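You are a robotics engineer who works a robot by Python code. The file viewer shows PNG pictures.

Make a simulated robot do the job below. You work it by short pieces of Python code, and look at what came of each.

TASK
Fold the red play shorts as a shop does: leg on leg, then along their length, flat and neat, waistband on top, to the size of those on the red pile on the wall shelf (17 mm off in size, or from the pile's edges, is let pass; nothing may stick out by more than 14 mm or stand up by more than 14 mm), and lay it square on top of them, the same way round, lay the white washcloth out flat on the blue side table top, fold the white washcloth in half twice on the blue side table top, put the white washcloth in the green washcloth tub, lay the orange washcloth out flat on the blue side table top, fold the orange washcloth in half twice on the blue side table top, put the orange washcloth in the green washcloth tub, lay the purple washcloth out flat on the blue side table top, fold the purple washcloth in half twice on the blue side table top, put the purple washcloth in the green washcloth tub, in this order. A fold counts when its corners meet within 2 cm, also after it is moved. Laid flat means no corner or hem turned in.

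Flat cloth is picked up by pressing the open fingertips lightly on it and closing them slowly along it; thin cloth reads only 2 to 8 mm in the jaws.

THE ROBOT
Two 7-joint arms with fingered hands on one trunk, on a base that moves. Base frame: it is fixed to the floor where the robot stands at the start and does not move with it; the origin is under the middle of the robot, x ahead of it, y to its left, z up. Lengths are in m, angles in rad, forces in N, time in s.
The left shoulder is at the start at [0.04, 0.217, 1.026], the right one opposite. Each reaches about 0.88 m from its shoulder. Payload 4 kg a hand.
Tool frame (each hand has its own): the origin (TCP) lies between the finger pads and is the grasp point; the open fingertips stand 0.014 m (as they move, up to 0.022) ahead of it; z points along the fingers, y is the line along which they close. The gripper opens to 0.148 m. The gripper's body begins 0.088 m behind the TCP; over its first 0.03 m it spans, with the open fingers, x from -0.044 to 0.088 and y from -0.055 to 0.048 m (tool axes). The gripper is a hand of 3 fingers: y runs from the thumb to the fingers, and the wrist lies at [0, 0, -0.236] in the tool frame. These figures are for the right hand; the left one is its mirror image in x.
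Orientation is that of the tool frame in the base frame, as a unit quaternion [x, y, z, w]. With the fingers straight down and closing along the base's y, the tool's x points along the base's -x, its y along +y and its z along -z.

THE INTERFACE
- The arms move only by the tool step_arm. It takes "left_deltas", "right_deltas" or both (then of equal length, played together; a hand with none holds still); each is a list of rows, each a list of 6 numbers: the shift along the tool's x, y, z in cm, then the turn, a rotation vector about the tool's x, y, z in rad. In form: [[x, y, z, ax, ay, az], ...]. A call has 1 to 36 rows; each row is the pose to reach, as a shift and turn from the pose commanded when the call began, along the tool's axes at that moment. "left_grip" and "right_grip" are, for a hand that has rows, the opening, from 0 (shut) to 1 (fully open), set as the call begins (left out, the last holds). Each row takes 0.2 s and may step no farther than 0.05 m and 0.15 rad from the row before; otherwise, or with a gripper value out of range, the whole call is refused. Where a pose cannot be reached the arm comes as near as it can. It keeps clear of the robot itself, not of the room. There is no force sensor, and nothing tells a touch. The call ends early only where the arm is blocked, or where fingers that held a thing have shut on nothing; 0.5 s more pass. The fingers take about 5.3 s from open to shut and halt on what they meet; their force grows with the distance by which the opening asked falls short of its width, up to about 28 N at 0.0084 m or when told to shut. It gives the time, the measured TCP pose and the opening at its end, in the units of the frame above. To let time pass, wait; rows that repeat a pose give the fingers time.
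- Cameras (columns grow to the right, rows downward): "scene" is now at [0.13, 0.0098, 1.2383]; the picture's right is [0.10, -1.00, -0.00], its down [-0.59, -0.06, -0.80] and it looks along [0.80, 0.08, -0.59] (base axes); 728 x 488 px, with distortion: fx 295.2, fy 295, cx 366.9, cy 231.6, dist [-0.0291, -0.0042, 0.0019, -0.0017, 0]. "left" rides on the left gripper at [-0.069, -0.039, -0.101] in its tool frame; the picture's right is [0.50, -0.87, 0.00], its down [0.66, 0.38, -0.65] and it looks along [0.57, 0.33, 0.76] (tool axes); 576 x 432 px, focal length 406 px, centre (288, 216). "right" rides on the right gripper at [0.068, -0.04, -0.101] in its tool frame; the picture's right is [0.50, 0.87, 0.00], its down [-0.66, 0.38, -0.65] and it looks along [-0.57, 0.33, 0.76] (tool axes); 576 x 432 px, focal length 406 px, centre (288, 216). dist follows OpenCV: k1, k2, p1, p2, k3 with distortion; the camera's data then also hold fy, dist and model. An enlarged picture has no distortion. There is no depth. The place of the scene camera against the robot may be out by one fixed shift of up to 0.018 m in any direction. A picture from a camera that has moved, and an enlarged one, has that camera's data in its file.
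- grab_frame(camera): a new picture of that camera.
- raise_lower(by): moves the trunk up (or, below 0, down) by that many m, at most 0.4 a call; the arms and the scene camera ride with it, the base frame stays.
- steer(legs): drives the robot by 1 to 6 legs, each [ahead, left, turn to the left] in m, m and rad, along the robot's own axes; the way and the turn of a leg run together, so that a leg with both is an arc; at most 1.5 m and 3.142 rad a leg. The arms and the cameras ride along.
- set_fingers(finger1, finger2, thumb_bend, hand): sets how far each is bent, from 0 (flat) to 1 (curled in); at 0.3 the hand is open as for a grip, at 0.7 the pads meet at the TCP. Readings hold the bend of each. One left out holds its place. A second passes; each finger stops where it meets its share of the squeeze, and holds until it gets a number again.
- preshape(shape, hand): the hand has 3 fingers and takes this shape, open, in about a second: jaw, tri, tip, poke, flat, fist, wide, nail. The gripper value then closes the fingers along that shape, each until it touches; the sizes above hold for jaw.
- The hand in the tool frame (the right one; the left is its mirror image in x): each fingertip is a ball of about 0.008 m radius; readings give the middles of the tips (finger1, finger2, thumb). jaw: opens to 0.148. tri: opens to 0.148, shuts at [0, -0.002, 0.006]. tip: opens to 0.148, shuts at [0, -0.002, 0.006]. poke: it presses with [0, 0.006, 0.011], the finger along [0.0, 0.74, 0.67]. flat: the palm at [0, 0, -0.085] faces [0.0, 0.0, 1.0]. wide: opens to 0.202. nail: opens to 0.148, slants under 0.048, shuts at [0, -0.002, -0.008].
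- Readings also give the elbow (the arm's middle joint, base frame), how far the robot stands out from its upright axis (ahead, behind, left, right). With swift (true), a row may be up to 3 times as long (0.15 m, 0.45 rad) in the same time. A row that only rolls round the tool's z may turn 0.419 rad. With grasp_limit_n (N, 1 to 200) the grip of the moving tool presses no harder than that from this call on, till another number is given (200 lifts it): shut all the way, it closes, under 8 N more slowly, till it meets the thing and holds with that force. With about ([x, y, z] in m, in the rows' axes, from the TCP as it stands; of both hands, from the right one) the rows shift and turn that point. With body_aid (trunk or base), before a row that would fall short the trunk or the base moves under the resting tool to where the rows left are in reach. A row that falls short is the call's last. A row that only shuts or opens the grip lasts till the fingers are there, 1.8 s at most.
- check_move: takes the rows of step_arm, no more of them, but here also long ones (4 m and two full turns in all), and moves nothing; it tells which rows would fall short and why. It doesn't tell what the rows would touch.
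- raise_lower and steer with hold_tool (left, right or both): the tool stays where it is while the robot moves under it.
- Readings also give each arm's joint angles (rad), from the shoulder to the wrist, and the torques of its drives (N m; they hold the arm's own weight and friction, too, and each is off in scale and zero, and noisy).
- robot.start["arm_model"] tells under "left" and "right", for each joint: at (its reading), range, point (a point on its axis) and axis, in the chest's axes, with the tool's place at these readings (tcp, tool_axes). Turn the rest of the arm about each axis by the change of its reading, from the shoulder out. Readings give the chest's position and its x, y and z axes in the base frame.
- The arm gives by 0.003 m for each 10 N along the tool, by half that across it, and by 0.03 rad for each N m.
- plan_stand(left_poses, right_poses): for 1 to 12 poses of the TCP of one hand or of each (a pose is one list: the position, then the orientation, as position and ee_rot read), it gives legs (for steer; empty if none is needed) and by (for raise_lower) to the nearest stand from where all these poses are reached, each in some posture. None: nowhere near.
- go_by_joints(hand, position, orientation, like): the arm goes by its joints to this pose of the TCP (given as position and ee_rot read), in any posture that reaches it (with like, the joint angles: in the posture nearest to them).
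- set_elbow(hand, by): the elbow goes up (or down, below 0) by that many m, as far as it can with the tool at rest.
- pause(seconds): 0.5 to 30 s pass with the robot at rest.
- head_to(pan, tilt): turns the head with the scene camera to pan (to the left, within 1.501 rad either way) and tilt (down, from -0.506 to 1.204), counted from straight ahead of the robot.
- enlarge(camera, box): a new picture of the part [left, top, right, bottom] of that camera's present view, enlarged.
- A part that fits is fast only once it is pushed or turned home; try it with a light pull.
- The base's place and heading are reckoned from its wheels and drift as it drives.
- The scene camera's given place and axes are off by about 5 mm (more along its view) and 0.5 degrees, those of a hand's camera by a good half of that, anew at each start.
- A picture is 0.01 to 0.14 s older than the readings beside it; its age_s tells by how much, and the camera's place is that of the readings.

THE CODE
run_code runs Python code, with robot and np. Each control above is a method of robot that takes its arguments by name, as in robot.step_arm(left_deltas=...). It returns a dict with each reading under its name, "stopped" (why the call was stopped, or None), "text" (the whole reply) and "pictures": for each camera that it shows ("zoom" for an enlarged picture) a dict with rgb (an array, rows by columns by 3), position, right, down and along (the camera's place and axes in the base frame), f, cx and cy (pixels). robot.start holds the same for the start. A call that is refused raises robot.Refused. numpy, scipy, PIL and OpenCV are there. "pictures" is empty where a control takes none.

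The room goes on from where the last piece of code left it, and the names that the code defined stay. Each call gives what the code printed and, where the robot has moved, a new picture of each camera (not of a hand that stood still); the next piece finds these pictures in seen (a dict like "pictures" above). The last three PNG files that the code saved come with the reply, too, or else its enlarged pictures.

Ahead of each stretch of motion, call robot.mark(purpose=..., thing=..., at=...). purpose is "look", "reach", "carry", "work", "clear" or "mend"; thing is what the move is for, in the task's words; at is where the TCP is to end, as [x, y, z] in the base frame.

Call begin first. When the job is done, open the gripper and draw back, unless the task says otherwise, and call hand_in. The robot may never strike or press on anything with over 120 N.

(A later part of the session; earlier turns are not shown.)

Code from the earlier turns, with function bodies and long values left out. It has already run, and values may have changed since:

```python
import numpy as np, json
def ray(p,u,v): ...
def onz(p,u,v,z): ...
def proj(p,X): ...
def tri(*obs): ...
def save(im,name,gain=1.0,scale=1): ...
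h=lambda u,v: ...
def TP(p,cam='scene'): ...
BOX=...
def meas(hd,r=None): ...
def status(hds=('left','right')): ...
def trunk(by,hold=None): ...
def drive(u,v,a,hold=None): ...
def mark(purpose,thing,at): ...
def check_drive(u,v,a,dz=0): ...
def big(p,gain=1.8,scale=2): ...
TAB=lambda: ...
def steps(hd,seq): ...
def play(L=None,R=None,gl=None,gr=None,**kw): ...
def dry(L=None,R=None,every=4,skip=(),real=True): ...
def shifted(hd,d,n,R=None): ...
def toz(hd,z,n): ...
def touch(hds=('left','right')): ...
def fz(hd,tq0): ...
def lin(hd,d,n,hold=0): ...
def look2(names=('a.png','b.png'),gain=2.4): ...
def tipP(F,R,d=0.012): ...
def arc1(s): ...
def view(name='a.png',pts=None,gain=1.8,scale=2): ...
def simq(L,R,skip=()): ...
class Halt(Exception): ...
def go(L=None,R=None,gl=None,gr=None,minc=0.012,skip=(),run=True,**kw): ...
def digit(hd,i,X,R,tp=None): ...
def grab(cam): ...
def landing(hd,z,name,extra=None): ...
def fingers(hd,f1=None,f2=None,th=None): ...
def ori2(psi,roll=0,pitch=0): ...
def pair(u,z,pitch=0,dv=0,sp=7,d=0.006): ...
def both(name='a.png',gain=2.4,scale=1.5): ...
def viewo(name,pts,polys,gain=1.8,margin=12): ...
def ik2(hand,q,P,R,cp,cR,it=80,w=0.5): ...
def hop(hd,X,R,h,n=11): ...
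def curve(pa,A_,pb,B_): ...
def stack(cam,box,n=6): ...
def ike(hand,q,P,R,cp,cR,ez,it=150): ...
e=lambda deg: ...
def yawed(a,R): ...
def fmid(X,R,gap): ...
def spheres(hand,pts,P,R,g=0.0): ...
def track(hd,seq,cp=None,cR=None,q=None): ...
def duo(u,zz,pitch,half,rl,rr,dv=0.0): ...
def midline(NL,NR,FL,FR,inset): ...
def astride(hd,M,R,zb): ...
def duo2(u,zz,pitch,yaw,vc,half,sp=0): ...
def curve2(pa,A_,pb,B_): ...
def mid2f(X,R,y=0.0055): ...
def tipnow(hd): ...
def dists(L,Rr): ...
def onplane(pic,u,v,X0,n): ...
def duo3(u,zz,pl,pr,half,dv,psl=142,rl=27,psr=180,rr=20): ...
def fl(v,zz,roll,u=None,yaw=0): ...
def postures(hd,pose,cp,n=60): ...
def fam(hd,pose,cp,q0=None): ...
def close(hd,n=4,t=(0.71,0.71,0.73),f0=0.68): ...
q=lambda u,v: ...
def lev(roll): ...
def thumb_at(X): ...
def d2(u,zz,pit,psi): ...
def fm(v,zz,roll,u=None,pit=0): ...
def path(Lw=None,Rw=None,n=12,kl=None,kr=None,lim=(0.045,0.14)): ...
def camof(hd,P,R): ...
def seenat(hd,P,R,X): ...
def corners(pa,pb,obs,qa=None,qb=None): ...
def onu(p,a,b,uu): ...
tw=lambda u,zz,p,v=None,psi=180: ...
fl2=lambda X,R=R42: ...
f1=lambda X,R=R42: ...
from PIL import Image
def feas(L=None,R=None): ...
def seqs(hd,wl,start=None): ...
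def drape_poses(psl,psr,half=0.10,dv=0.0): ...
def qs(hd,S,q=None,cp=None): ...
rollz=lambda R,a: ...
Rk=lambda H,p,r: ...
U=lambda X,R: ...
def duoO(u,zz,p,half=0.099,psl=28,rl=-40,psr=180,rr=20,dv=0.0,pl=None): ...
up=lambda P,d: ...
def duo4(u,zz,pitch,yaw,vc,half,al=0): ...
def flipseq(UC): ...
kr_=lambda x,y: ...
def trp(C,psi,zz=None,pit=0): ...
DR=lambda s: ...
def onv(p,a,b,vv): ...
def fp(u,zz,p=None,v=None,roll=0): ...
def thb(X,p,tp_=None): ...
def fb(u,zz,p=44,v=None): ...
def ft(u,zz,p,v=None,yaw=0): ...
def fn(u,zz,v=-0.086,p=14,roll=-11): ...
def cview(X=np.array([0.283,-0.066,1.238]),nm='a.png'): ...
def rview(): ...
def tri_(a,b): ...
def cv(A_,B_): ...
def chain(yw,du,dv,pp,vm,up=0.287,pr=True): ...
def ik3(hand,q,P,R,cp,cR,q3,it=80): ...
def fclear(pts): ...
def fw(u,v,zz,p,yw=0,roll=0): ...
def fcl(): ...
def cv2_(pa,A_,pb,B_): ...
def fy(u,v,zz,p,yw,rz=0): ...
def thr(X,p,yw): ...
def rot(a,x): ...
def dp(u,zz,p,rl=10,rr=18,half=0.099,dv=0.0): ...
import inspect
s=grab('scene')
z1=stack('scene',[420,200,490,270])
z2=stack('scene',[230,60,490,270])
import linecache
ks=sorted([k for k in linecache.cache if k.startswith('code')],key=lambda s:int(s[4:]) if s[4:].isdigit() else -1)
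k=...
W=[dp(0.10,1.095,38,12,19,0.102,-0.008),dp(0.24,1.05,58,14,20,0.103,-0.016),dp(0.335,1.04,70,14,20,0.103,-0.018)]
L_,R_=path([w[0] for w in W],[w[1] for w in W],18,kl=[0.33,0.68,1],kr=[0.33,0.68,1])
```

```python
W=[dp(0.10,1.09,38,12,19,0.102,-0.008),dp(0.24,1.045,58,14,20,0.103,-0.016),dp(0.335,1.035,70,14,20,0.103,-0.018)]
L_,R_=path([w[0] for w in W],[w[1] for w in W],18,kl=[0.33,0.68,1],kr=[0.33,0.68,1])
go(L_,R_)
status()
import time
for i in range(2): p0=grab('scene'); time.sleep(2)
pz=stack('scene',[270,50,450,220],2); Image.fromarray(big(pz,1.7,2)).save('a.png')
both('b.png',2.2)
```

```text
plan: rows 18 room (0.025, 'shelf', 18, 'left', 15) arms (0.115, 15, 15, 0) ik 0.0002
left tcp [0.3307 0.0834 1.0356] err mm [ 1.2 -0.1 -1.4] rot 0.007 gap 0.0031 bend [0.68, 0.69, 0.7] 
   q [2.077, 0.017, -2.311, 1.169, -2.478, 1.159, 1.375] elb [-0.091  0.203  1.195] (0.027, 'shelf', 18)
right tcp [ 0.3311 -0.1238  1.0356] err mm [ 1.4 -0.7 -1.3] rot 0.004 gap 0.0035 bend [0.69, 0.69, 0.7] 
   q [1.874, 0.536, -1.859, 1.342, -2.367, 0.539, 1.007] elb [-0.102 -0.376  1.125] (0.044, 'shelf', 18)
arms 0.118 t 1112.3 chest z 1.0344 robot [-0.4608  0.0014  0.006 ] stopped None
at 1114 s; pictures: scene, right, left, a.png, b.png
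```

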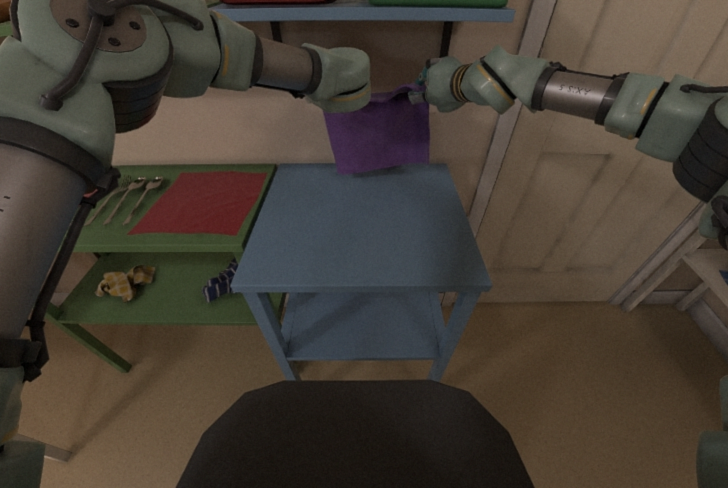

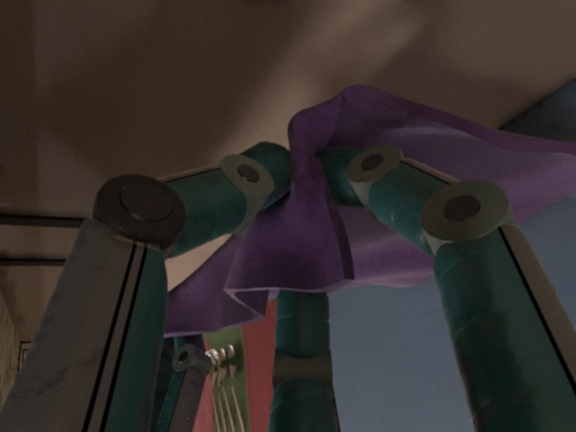

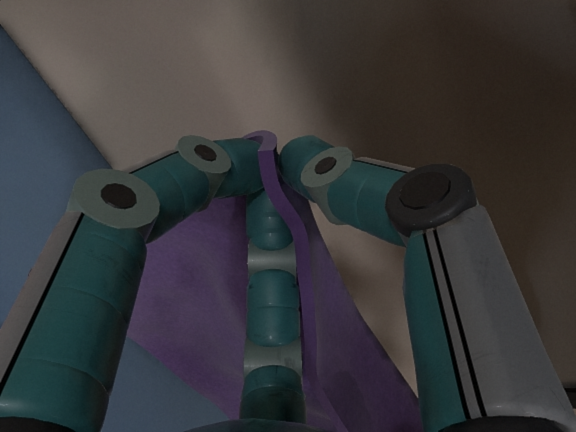

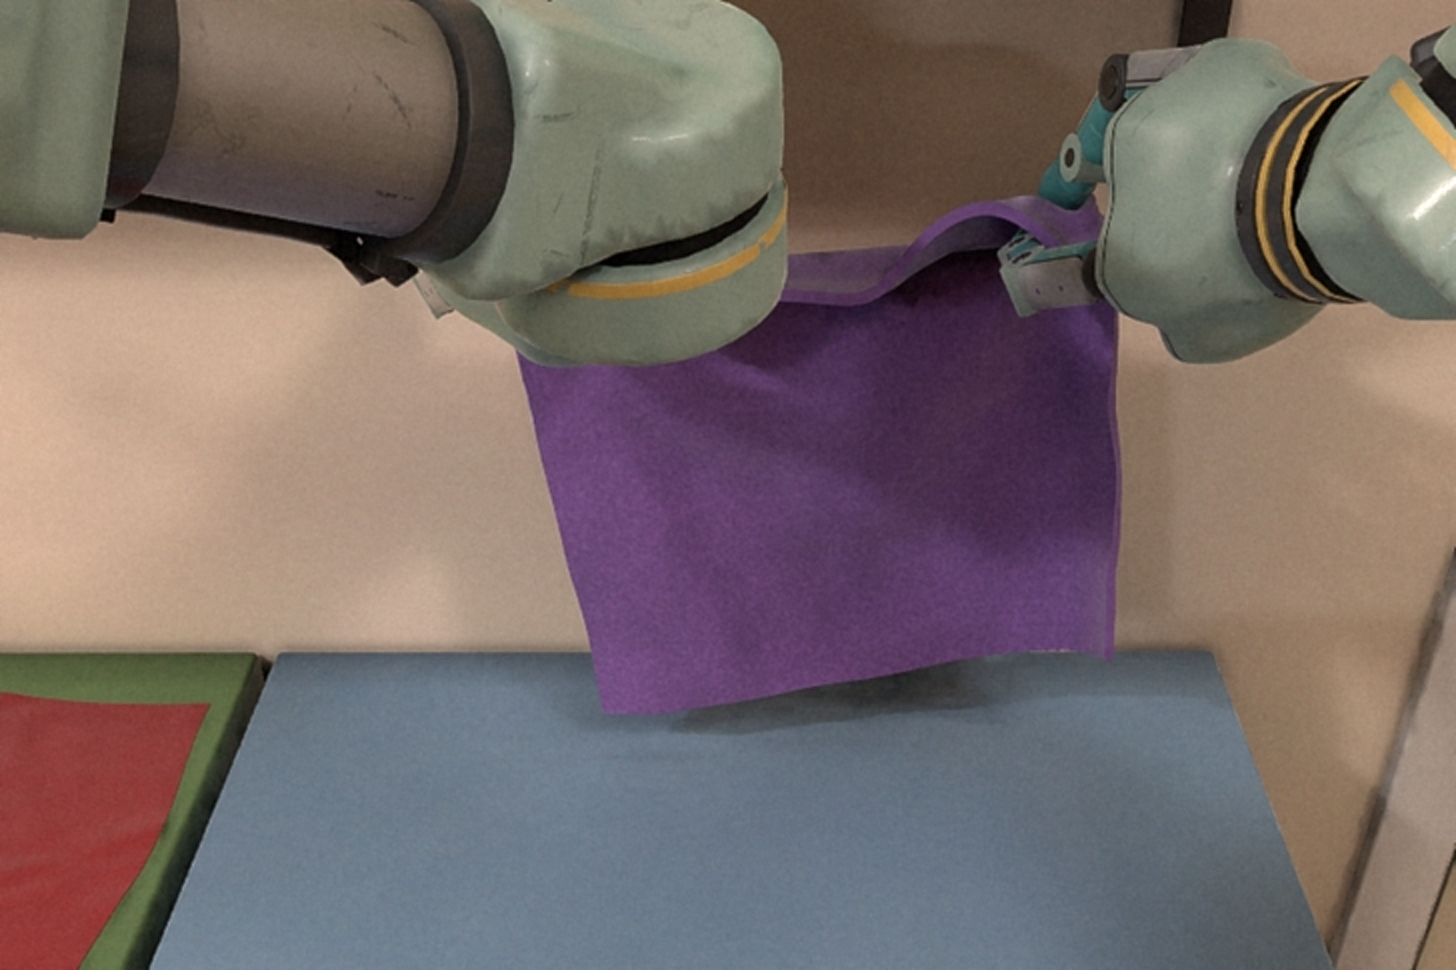

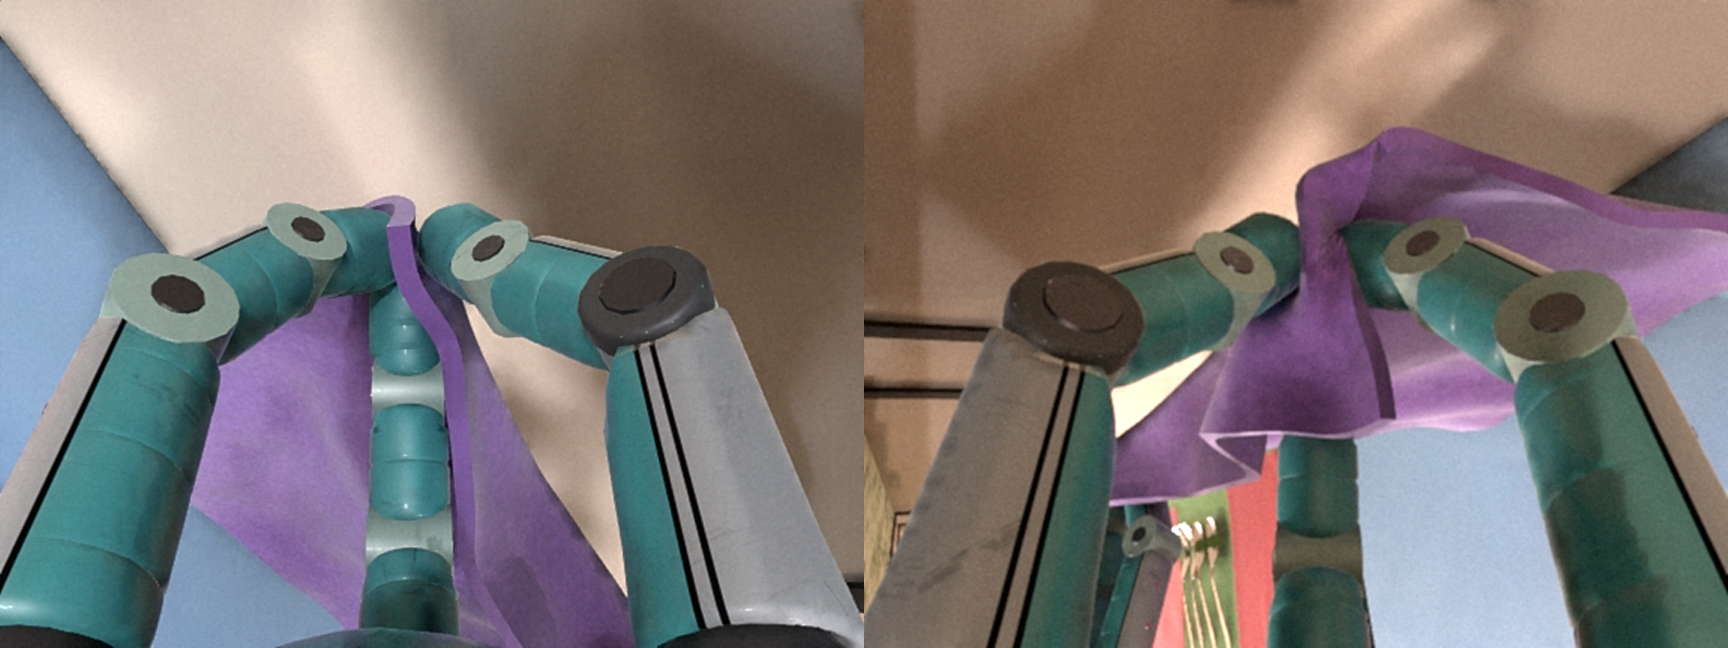

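```python
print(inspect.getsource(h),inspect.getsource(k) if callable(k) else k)
h=lambda a,b:((a+0.5)/2-0.5,(b+0.5)/2-0.5)
k=lambda a,b:((a+0.5)/1.5-0.5,(b+0.5)/1.5-0.5)
for uu in (0.335,0.35):
    print([np.round(onu(pz,*h(*p_),uu),3) for p_ in ((603,712),(720,705),(900,672),(1040,650),(1113,658))])
```

```text
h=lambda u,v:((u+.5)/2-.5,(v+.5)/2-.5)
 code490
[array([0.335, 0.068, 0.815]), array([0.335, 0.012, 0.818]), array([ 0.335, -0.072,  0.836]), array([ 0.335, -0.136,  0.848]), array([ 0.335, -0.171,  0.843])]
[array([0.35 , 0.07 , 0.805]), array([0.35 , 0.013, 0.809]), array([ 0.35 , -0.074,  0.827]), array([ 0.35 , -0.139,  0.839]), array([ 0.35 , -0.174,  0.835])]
at 1114 s; pictures: none, as the robot has not moved
```

```python
for uu in (-0.09,-0.075):
    print([np.round(onu(z2,*k(*p_),uu),3) for p_ in ((348,680),(400,682),(600,655),(770,630),(880,665))])
print('top',[np.round(onu(z2,*k(*p_),-0.10),3) for p_ in ((133,98),(230,98),(800,68),(935,110))])
print('pinch px',proj(z2,[[-0.09,0.099,0.93],[-0.09,-0.099,0.93]])*1.5)
Rq=TP(grab('right'),'right'); Lq=TP(grab('left'),'left')
for hd,Q,pp in (('right',Rq,[(1393-864,418),(1202-864,435),(1388-864,128)]),('left',Lq,[(400,225),(465,500)])):
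    P,R=meas(hd)
    for p_ in pp:
        o,d=ray(Q,*k(*p_)); o=R.T@(o-P); d=R.T@d
        print(hd,p_,[np.round(o+d*(yy-o[1])/d[1],3) for yy in (-0.005,0.0,0.005)])
```

```text
[array([-0.09 ,  0.092,  0.692]), array([-0.09 ,  0.067,  0.69 ]), array([-0.09 , -0.026,  0.708]), array([-0.09 , -0.101,  0.724]), array([-0.09 , -0.155,  0.701])]
[array([-0.075,  0.096,  0.675]), array([-0.075,  0.071,  0.673]), array([-0.075, -0.026,  0.692]), array([-0.075, -0.105,  0.709]), array([-0.075, -0.162,  0.684])]
top [array([-0.1  ,  0.112,  0.949]), array([-0.1  ,  0.084,  0.949]), array([-0.1  , -0.076,  0.956]), array([-0.1  , -0.116,  0.945])]
pinch px [[203.2289 153.2519]
 [857.4918 151.9122]]
right (529, 418) [array([ 0.025, -0.005, -0.056]), array([ 0.02,  0.  , -0.05]), array([ 0.014,  0.005, -0.044])]
right (338, 435) [array([-0.042, -0.005, -0.012]), array([-0.057,  0.   ,  0.   ]), array([-0.072,  0.005,  0.012])]
right (524, 128) [array([ 0.036, -0.005,  0.005]), array([0.032, 0.   , 0.019]), array([0.028, 0.005, 0.033])]
left (400, 225) [array([-0.014, -0.005,  0.002]), array([-0.007,  0.   ,  0.016]), array([-0.   ,  0.005,  0.03 ])]
left (465, 500) [array([ 0.01 , -0.005, -0.048]), array([ 0.02,  0.  , -0.04]), array([ 0.03 ,  0.005, -0.033])]
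at 1114 s; pictures: none, as the robot has not moved
```

```python
def dq(u,zz,p,rl,rr,half,dv,du=0,dz=0):
    return tipP([u,dv+half,zz],ori2(180,rl,p),0.006),tipP([u+du,dv-half,zz+dz],ori2(180,rr,p),0.006)
mark('work','purple washcloth',[0.095,-0.10,0.80])
W=[dq(0.325,1.012,66,14,18,0.102,-0.016,0,-0.020),dq(0.290,0.985,61,13,16,0.102,-0.002,0.002,-0.020),dq(0.248,0.965,55,12,15,0.102,0.006,0.006,-0.017)]
L_,R_=path([w[0] for w in W],[w[1] for w in W],10,kl=[0.35,0.68,1],kr=[0.35,0.68,1])
print(dists(L_,R_)); go(L_,R_)
status(['left'])
pz=stack('scene',[270,70,450,240],2); Image.fromarray(big(pz,1.7,2)).save('a.png')
both('b.png',2.2)
```

```text
[0.206 0.206 0.206 0.205 0.205 0.205 0.205 0.205 0.205 0.205]
plan: rows 10 room (0.028, 'shelf', 18, 'left', 0) arms (0.107, 12, 12, 6) ik 0.0001
left tcp [0.2442 0.1073 0.9676] err mm [ 1.   0.6 -0.8] rot 0.003 gap 0.0031 bend [0.68, 0.69, 0.7] 
   q [2.161, 0.161, -2.307, 1.562, -2.363, 1.222, 1.379] elb [-0.108  0.256  1.222] (0.092, 'shelf', 18)
t 1117.3 chest z 1.0354 robot [-0.4608  0.0014  0.006 ] stopped None
at 1117 s; pictures: scene, right, left, a.png, b.png
```

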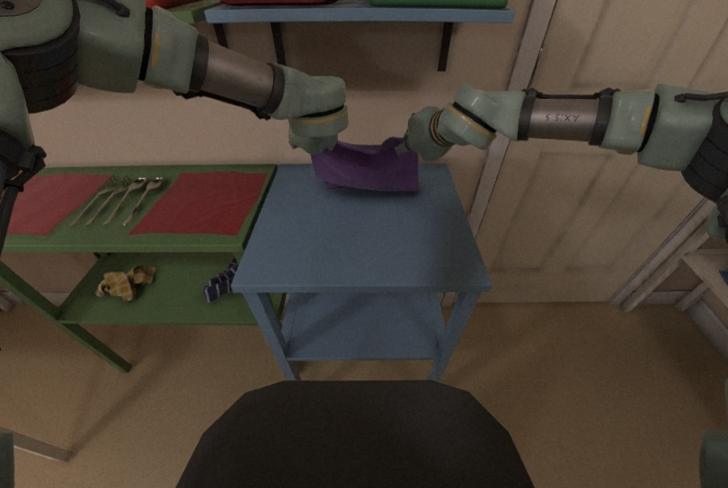

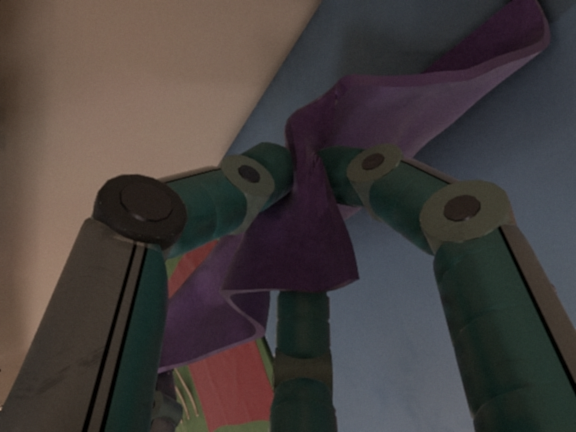

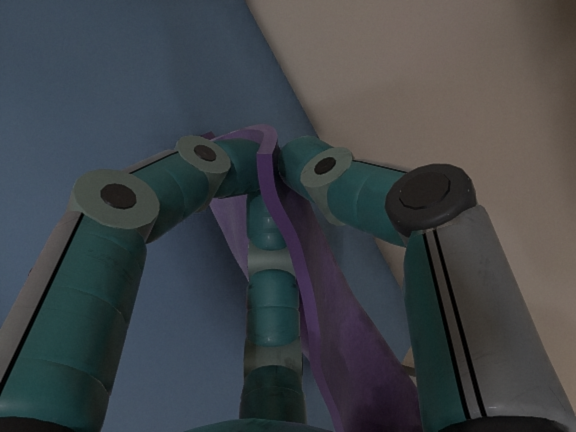

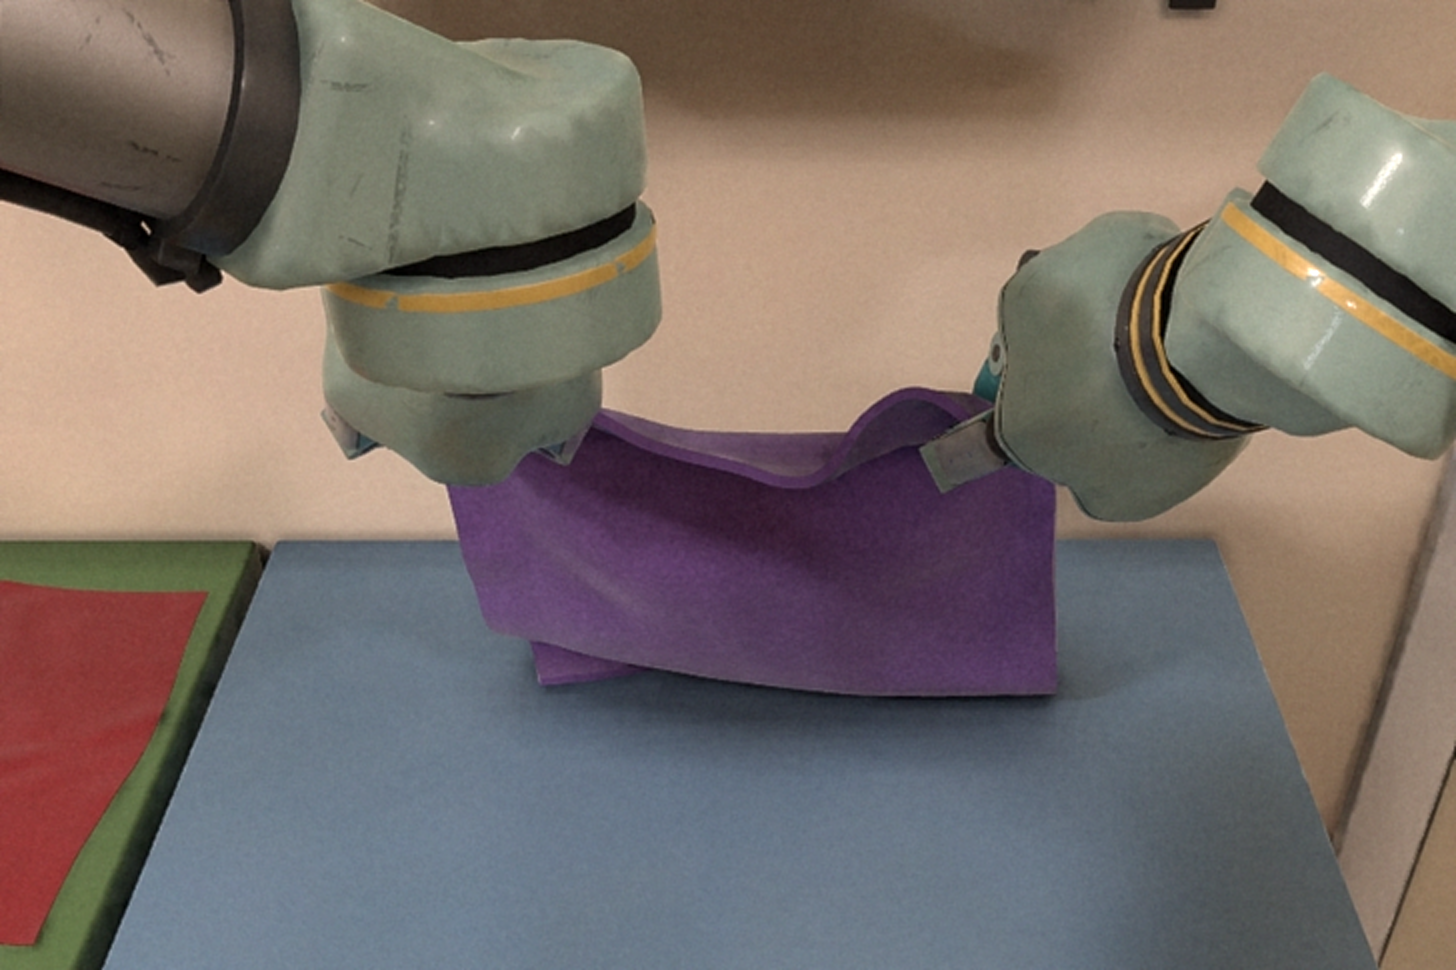

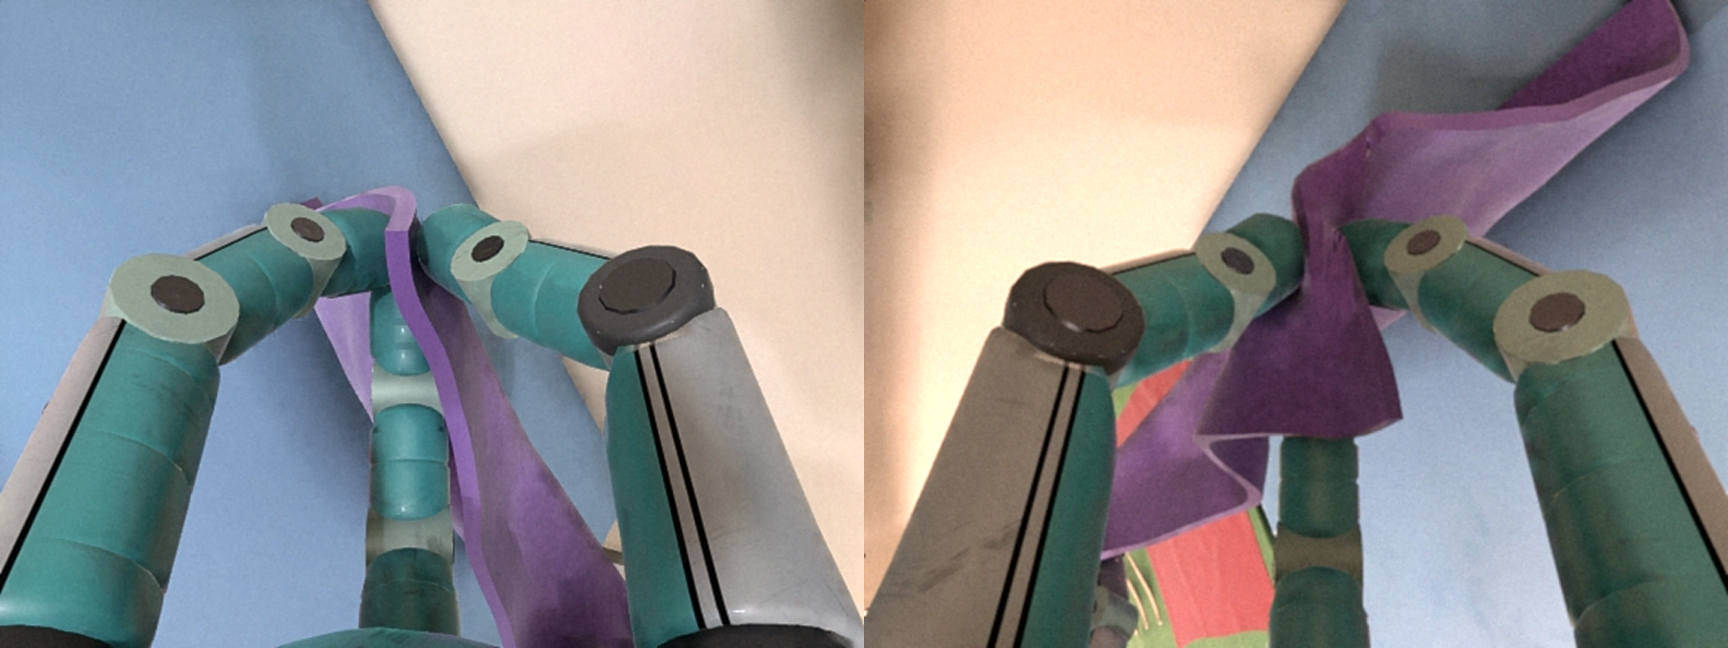

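```python
print([np.round(onz(pz,*h(*p_),0.785),3) for p_ in ((540,681),(640,666),(1055,693))])
mark('mend','purple washcloth',[0.245,0.108,1.005])
W=[dq(0.246,1.003,55,12,15,0.100,0.004,0.012,-0.034)]
L_,R_=path([w[0] for w in W],[w[1] for w in W],5)
print(dists(L_,R_)); go(L_,R_)
pz=stack('scene',[270,70,450,240],2); Image.fromarray(big(pz,1.7,2)).save('a.png')
both('b.png',2.2)
```

```text
[array([0.311, 0.099, 0.785]), array([0.323, 0.051, 0.785]), array([ 0.301, -0.146,  0.785])]
[0.205 0.204 0.204 0.203 0.203]
plan: rows 5 room (0.065, 'shelf', 18, 'left', 4) arms (0.106, 12, 12, 1) ik 0.0002
at 1119 s; pictures: scene, right, left, a.png, b.png
```

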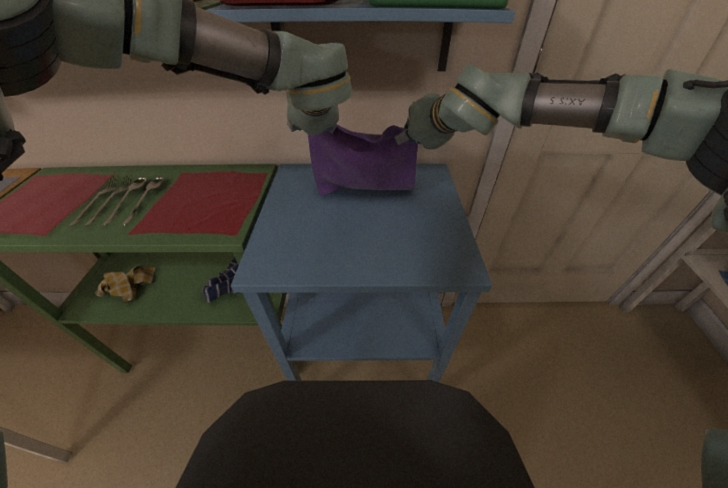

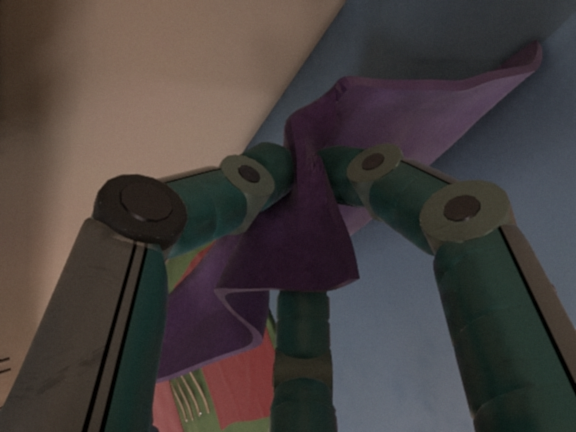

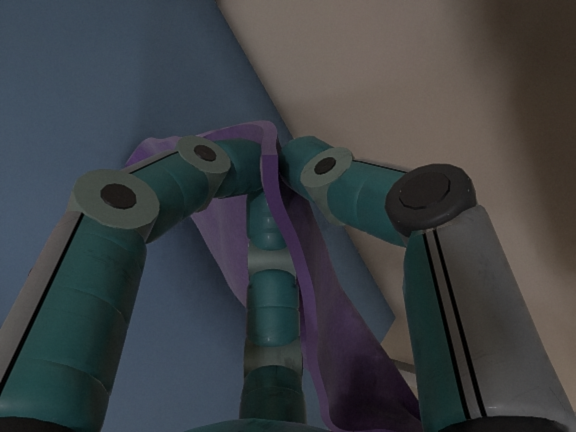

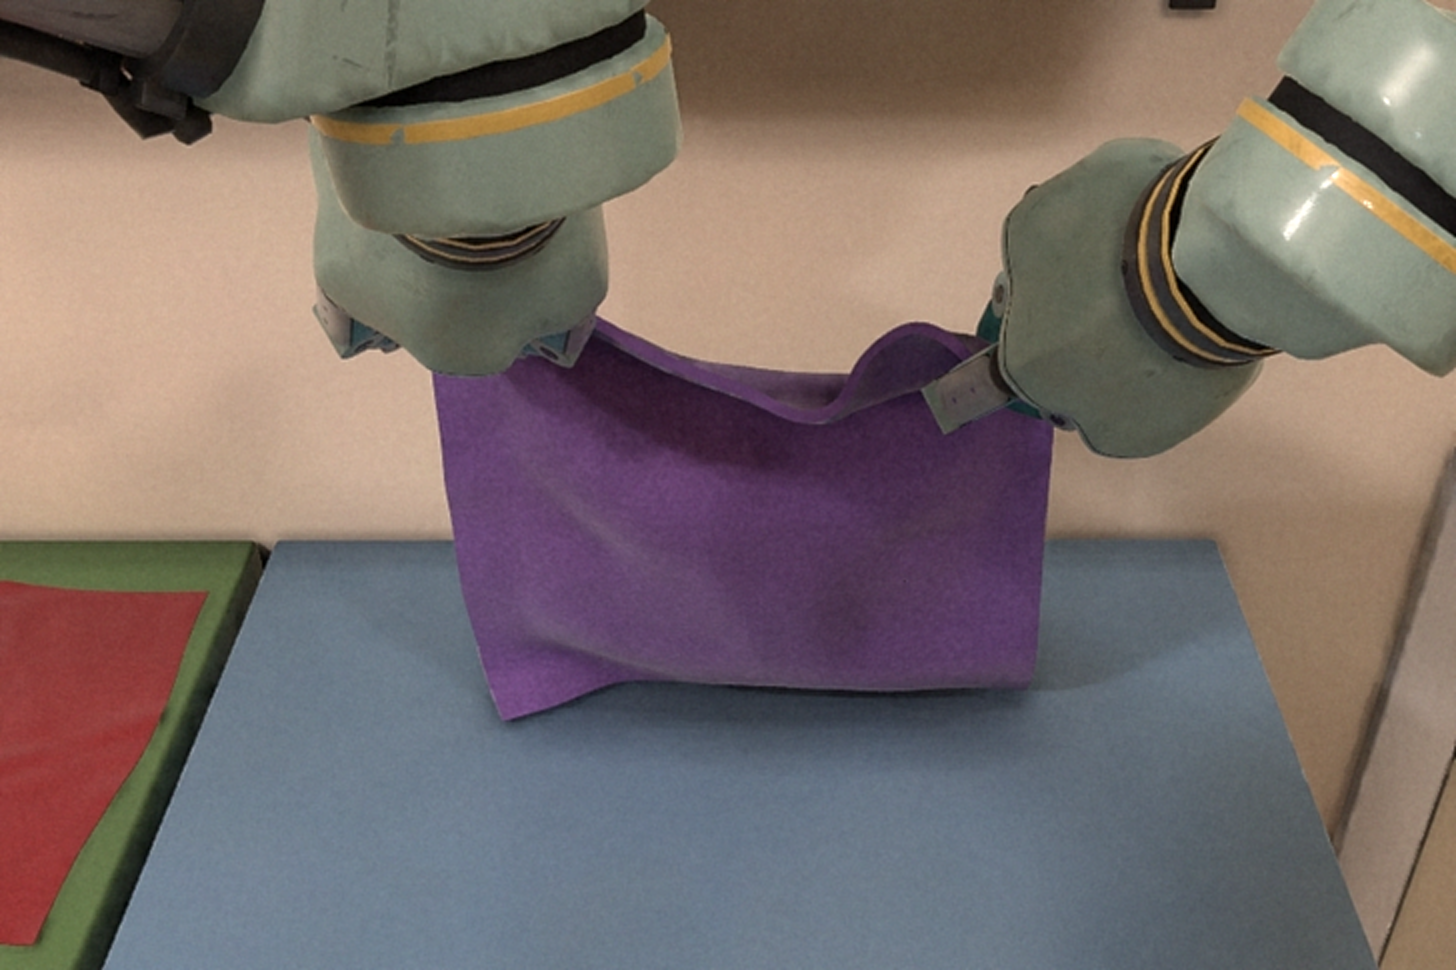

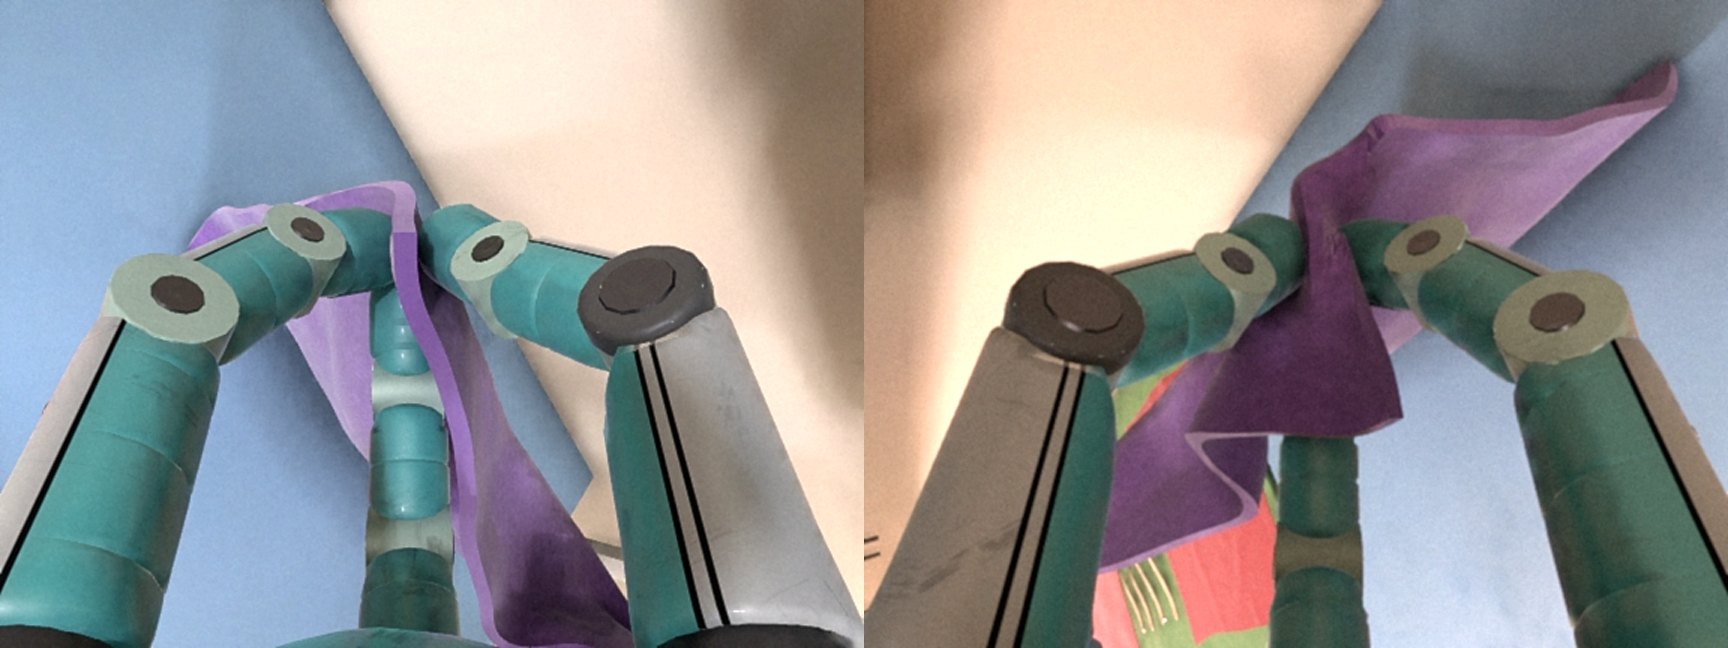

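```python
za=stack('left',[100,100,260,220],3); save(za['rgb'],'a.png',2.4,1.5)
zb=stack('scene',[300,150,370,205],6); save(zb['rgb'],'b.png',2.0,1.5)
Lq=TP(grab('left'),'left')
for pl in ((190,248),(222,207)):
    print(tri((pz,*h(505,720)),(Lq,*k(*pl))))
print(onz(pz,*h(505,720),0.783), [np.round(onz(pz,*h(*p_),0.785),3) for p_ in ((625,682),(800,690),(1033,686))])
print(tipnow('left'),tipnow('right'))
```

```text
(array([0.2892, 0.1133, 0.7783]), [0.0002, 0.0002])
(array([0.3306, 0.12  , 0.7481]), [0.0015, 0.0015])
[0.2827 0.1122 0.783 ] [array([0.31 , 0.058, 0.785]), array([ 0.303, -0.025,  0.785]), array([ 0.307, -0.136,  0.785])]
[0.246 0.104 1.003] [ 0.258 -0.096  0.969]
at 1119 s; pictures: a.png, b.png
```

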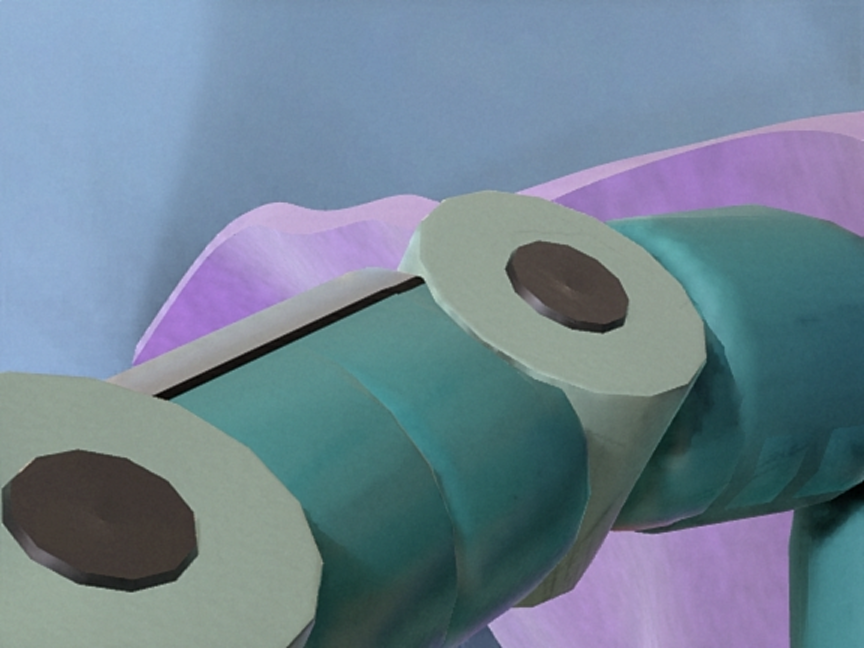

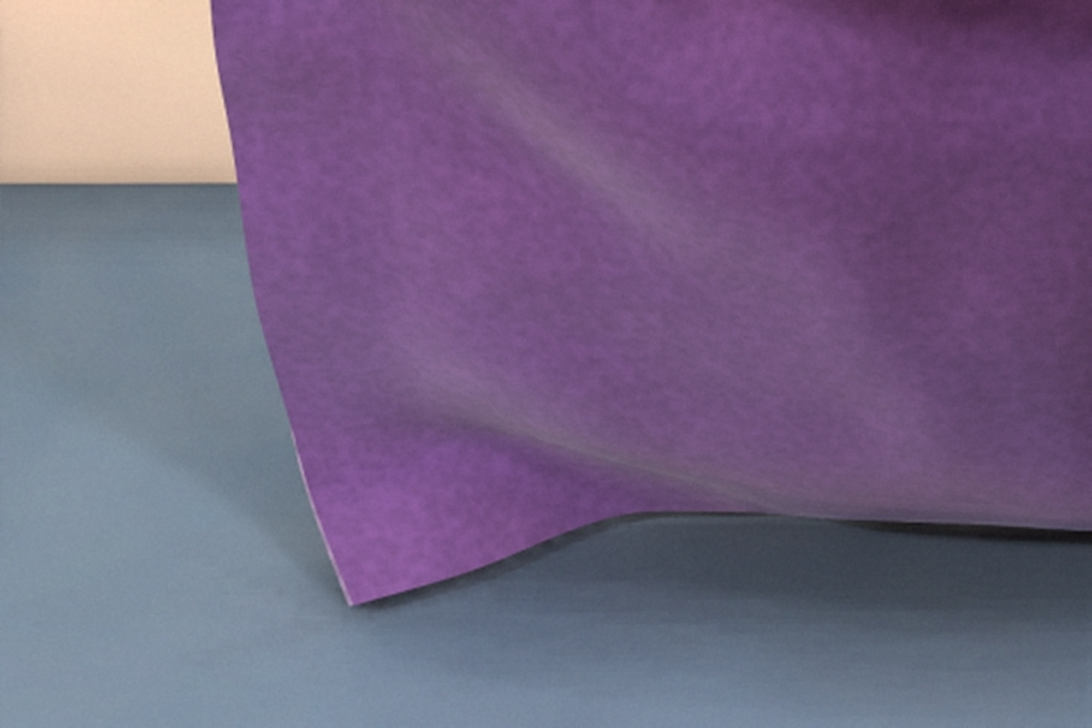

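```python
W=[dq(0.240,1.022,58,12,15,0.0975,0.002,0.012,-0.055),dq(0.222,1.018,58,12,15,0.0965,-0.002,0.012,-0.062)]
L_,R_=path([w[0] for w in W],[w[1] for w in W],6,kl=[0.5,1],kr=[0.5,1])
print(dists(L_,R_)); go(L_,R_)
pz=stack('scene',[270,70,450,240],2); Image.fromarray(big(pz,1.7,2)).save('a.png')
both('b.png',2.2)
```

```text
[0.203 0.203 0.203 0.202 0.203 0.203]
plan: rows 6 room (0.062, 'shelf', 18, 'left', 1) arms (0.105, 12, 12, 2) ik 0.0002
at 1122 s; pictures: scene, right, left, a.png, b.png
```

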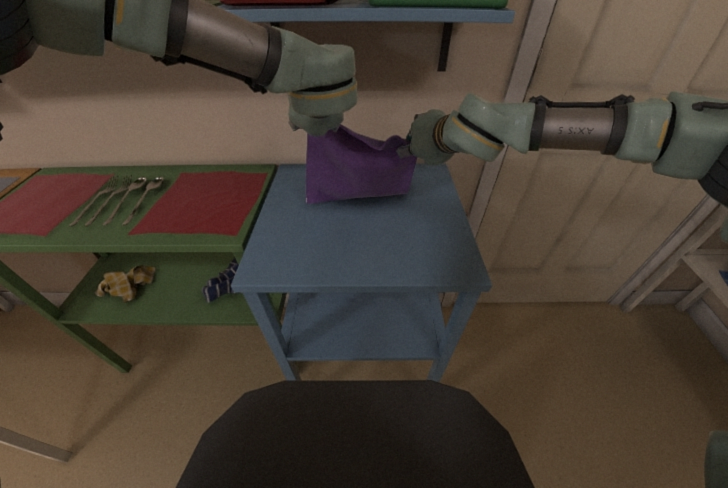

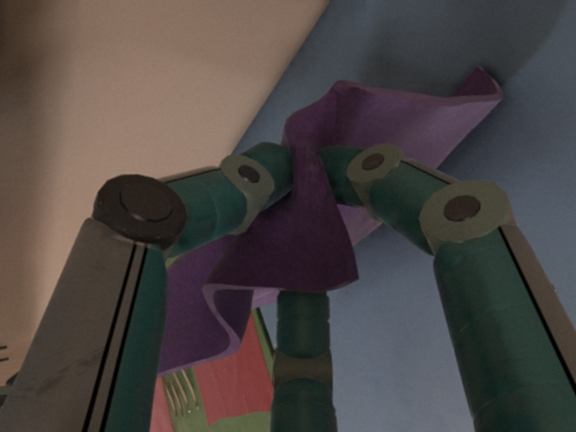

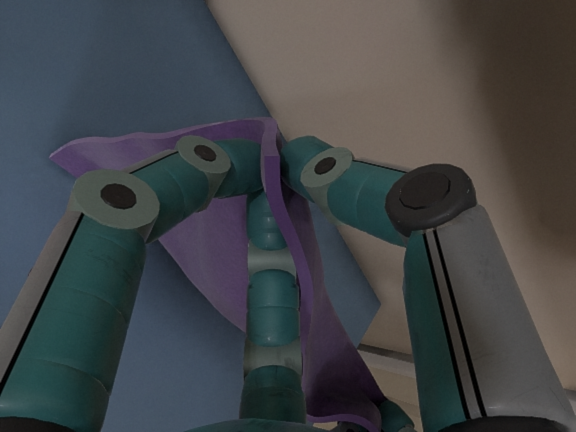

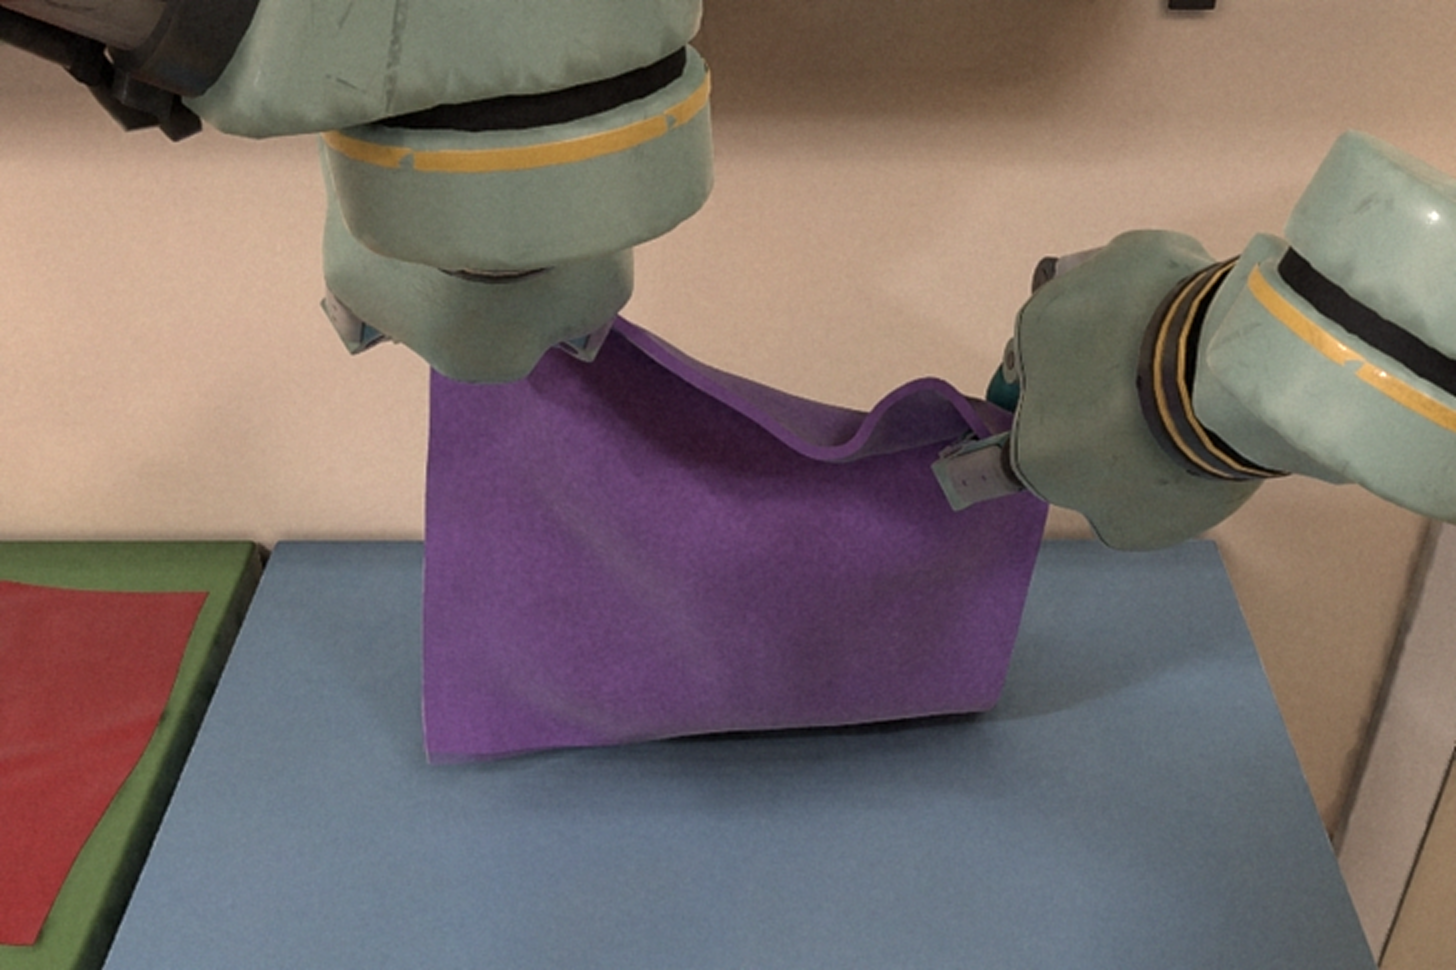

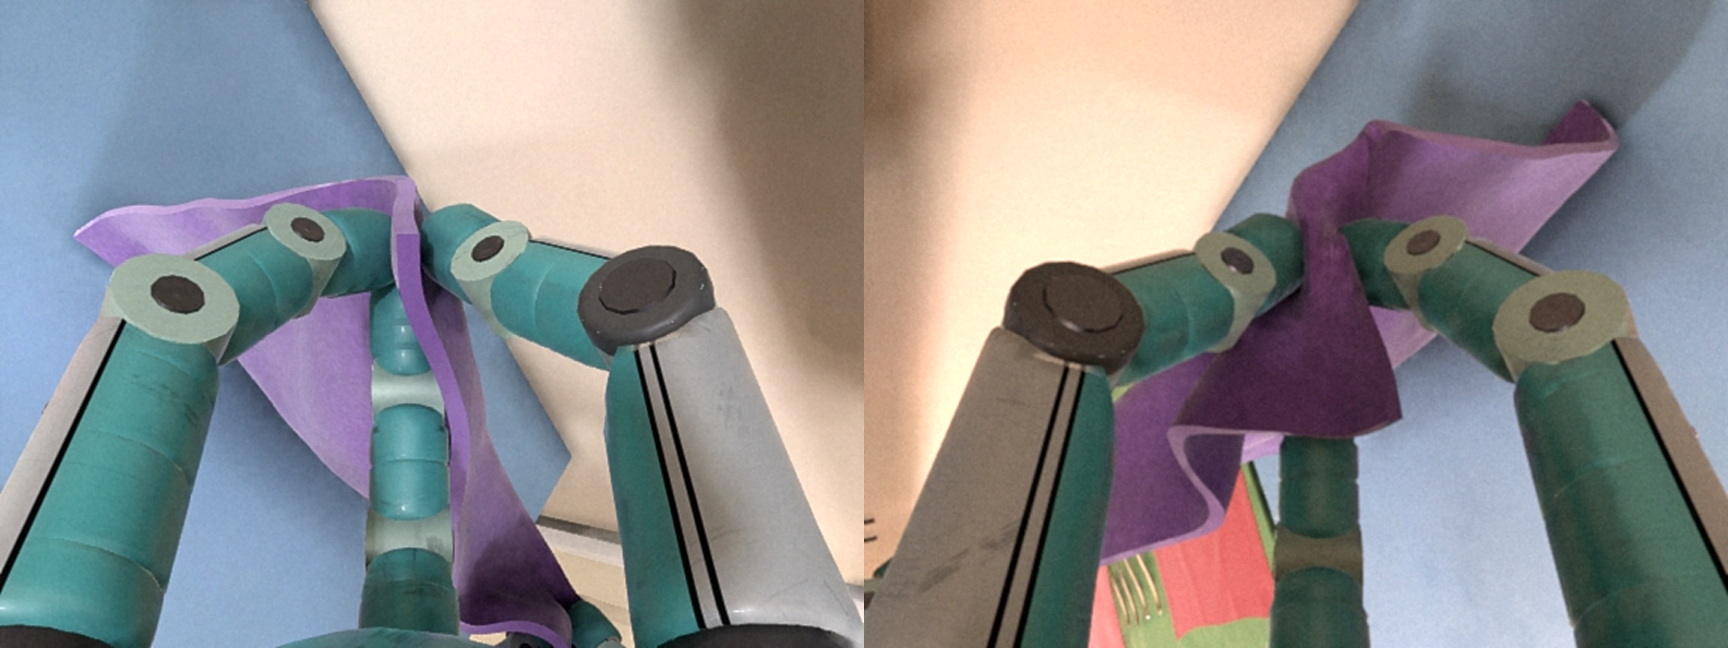

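```python
Lq=TP(grab('left'),'left'); Rq=TP(grab('right'),'right')
print(tri((pz,*h(428,765)),(Lq,*k(76,236))))
# hem points: for each left-camera point find the scene hem point that meets it best
hem=[(428,765),(424,730),(422,690),(422,640),(423,580),(426,510),(429,440),(431,375)]
hs=np.concatenate([np.linspace(a,b,12) for a,b in zip(hem[:-1],hem[1:])])
for pl in ((108,210),(160,210),(210,202),(260,195),(340,183),(400,177)):
    r_=[tri((pz,*h(*s_)),(Lq,*k(*pl))) for s_ in hs]; i=int(np.argmin([x[1][0] for x in r_])); print(pl,hs[i].round(),r_[i])
print('right corner',onz(Rq,*k(1583-864,102),0.783),'bend',onz(Rq,*k(1615-864,140),0.787),onz(pz,*h(995,708),0.787))
```

```text
(array([0.2367, 0.1389, 0.793 ]), [0.0008, 0.0008])
(108, 210) [423. 705.] (array([0.2486, 0.1403, 0.8169]), [0.0001, 0.0001])
(160, 210) [423. 585.] (array([0.2418, 0.13  , 0.8812]), [0.0001, 0.0001])
(210, 202) [426. 510.] (array([0.2444, 0.1244, 0.9141]), [0.0002, 0.0002])
(260, 195) [429. 440.] (array([0.2454, 0.1194, 0.9433]), [0.0, 0.0])
(340, 183) [431. 375.] (array([0.2547, 0.114 , 0.9669]), [0.0032, 0.0032])
(400, 177) [431. 375.] (array([0.269 , 0.1106, 0.9666]), [0.0114, 0.0114])
right corner [ 0.3039 -0.1041  0.783 ] bend [ 0.2803 -0.1076  0.787 ] [ 0.2864 -0.116   0.787 ]
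at 1122 s; pictures: none, as the robot has not moved
```

```python
mark('mend','purple washcloth',[0.36,0.095,1.024])
W=[dq(0.235,1.028,60,12,16,0.1005,-0.005,0.010,-0.028),dq(0.30,1.028,66,13,17,0.101,-0.008,0.006,-0.026),dq(0.36,1.024,69,13,17,0.101,-0.010,0.005,-0.027)]
L_,R_=path([w[0] for w in W],[w[1] for w in W],13,kl=[0.3,0.65,1],kr=[0.3,0.65,1])
print(dists(L_,R_)); go(L_,R_)
for i in range(2): p0=grab('scene'); time.sleep(2)
pz=stack('scene',[270,50,450,220],2); Image.fromarray(big(pz,1.7,2)).save('a.png')
both('b.png',2.2)
```

```text
[0.203 0.202 0.202 0.203 0.204 0.204 0.204 0.204 0.204 0.204 0.204 0.204 0.204]
plan: rows 13 room (0.031, 'shelf', 18, 'left', 9) arms (0.105, 12, 12, 0) ik 0.0002
at 1127 s; pictures: scene, right, left, a.png, b.png
```

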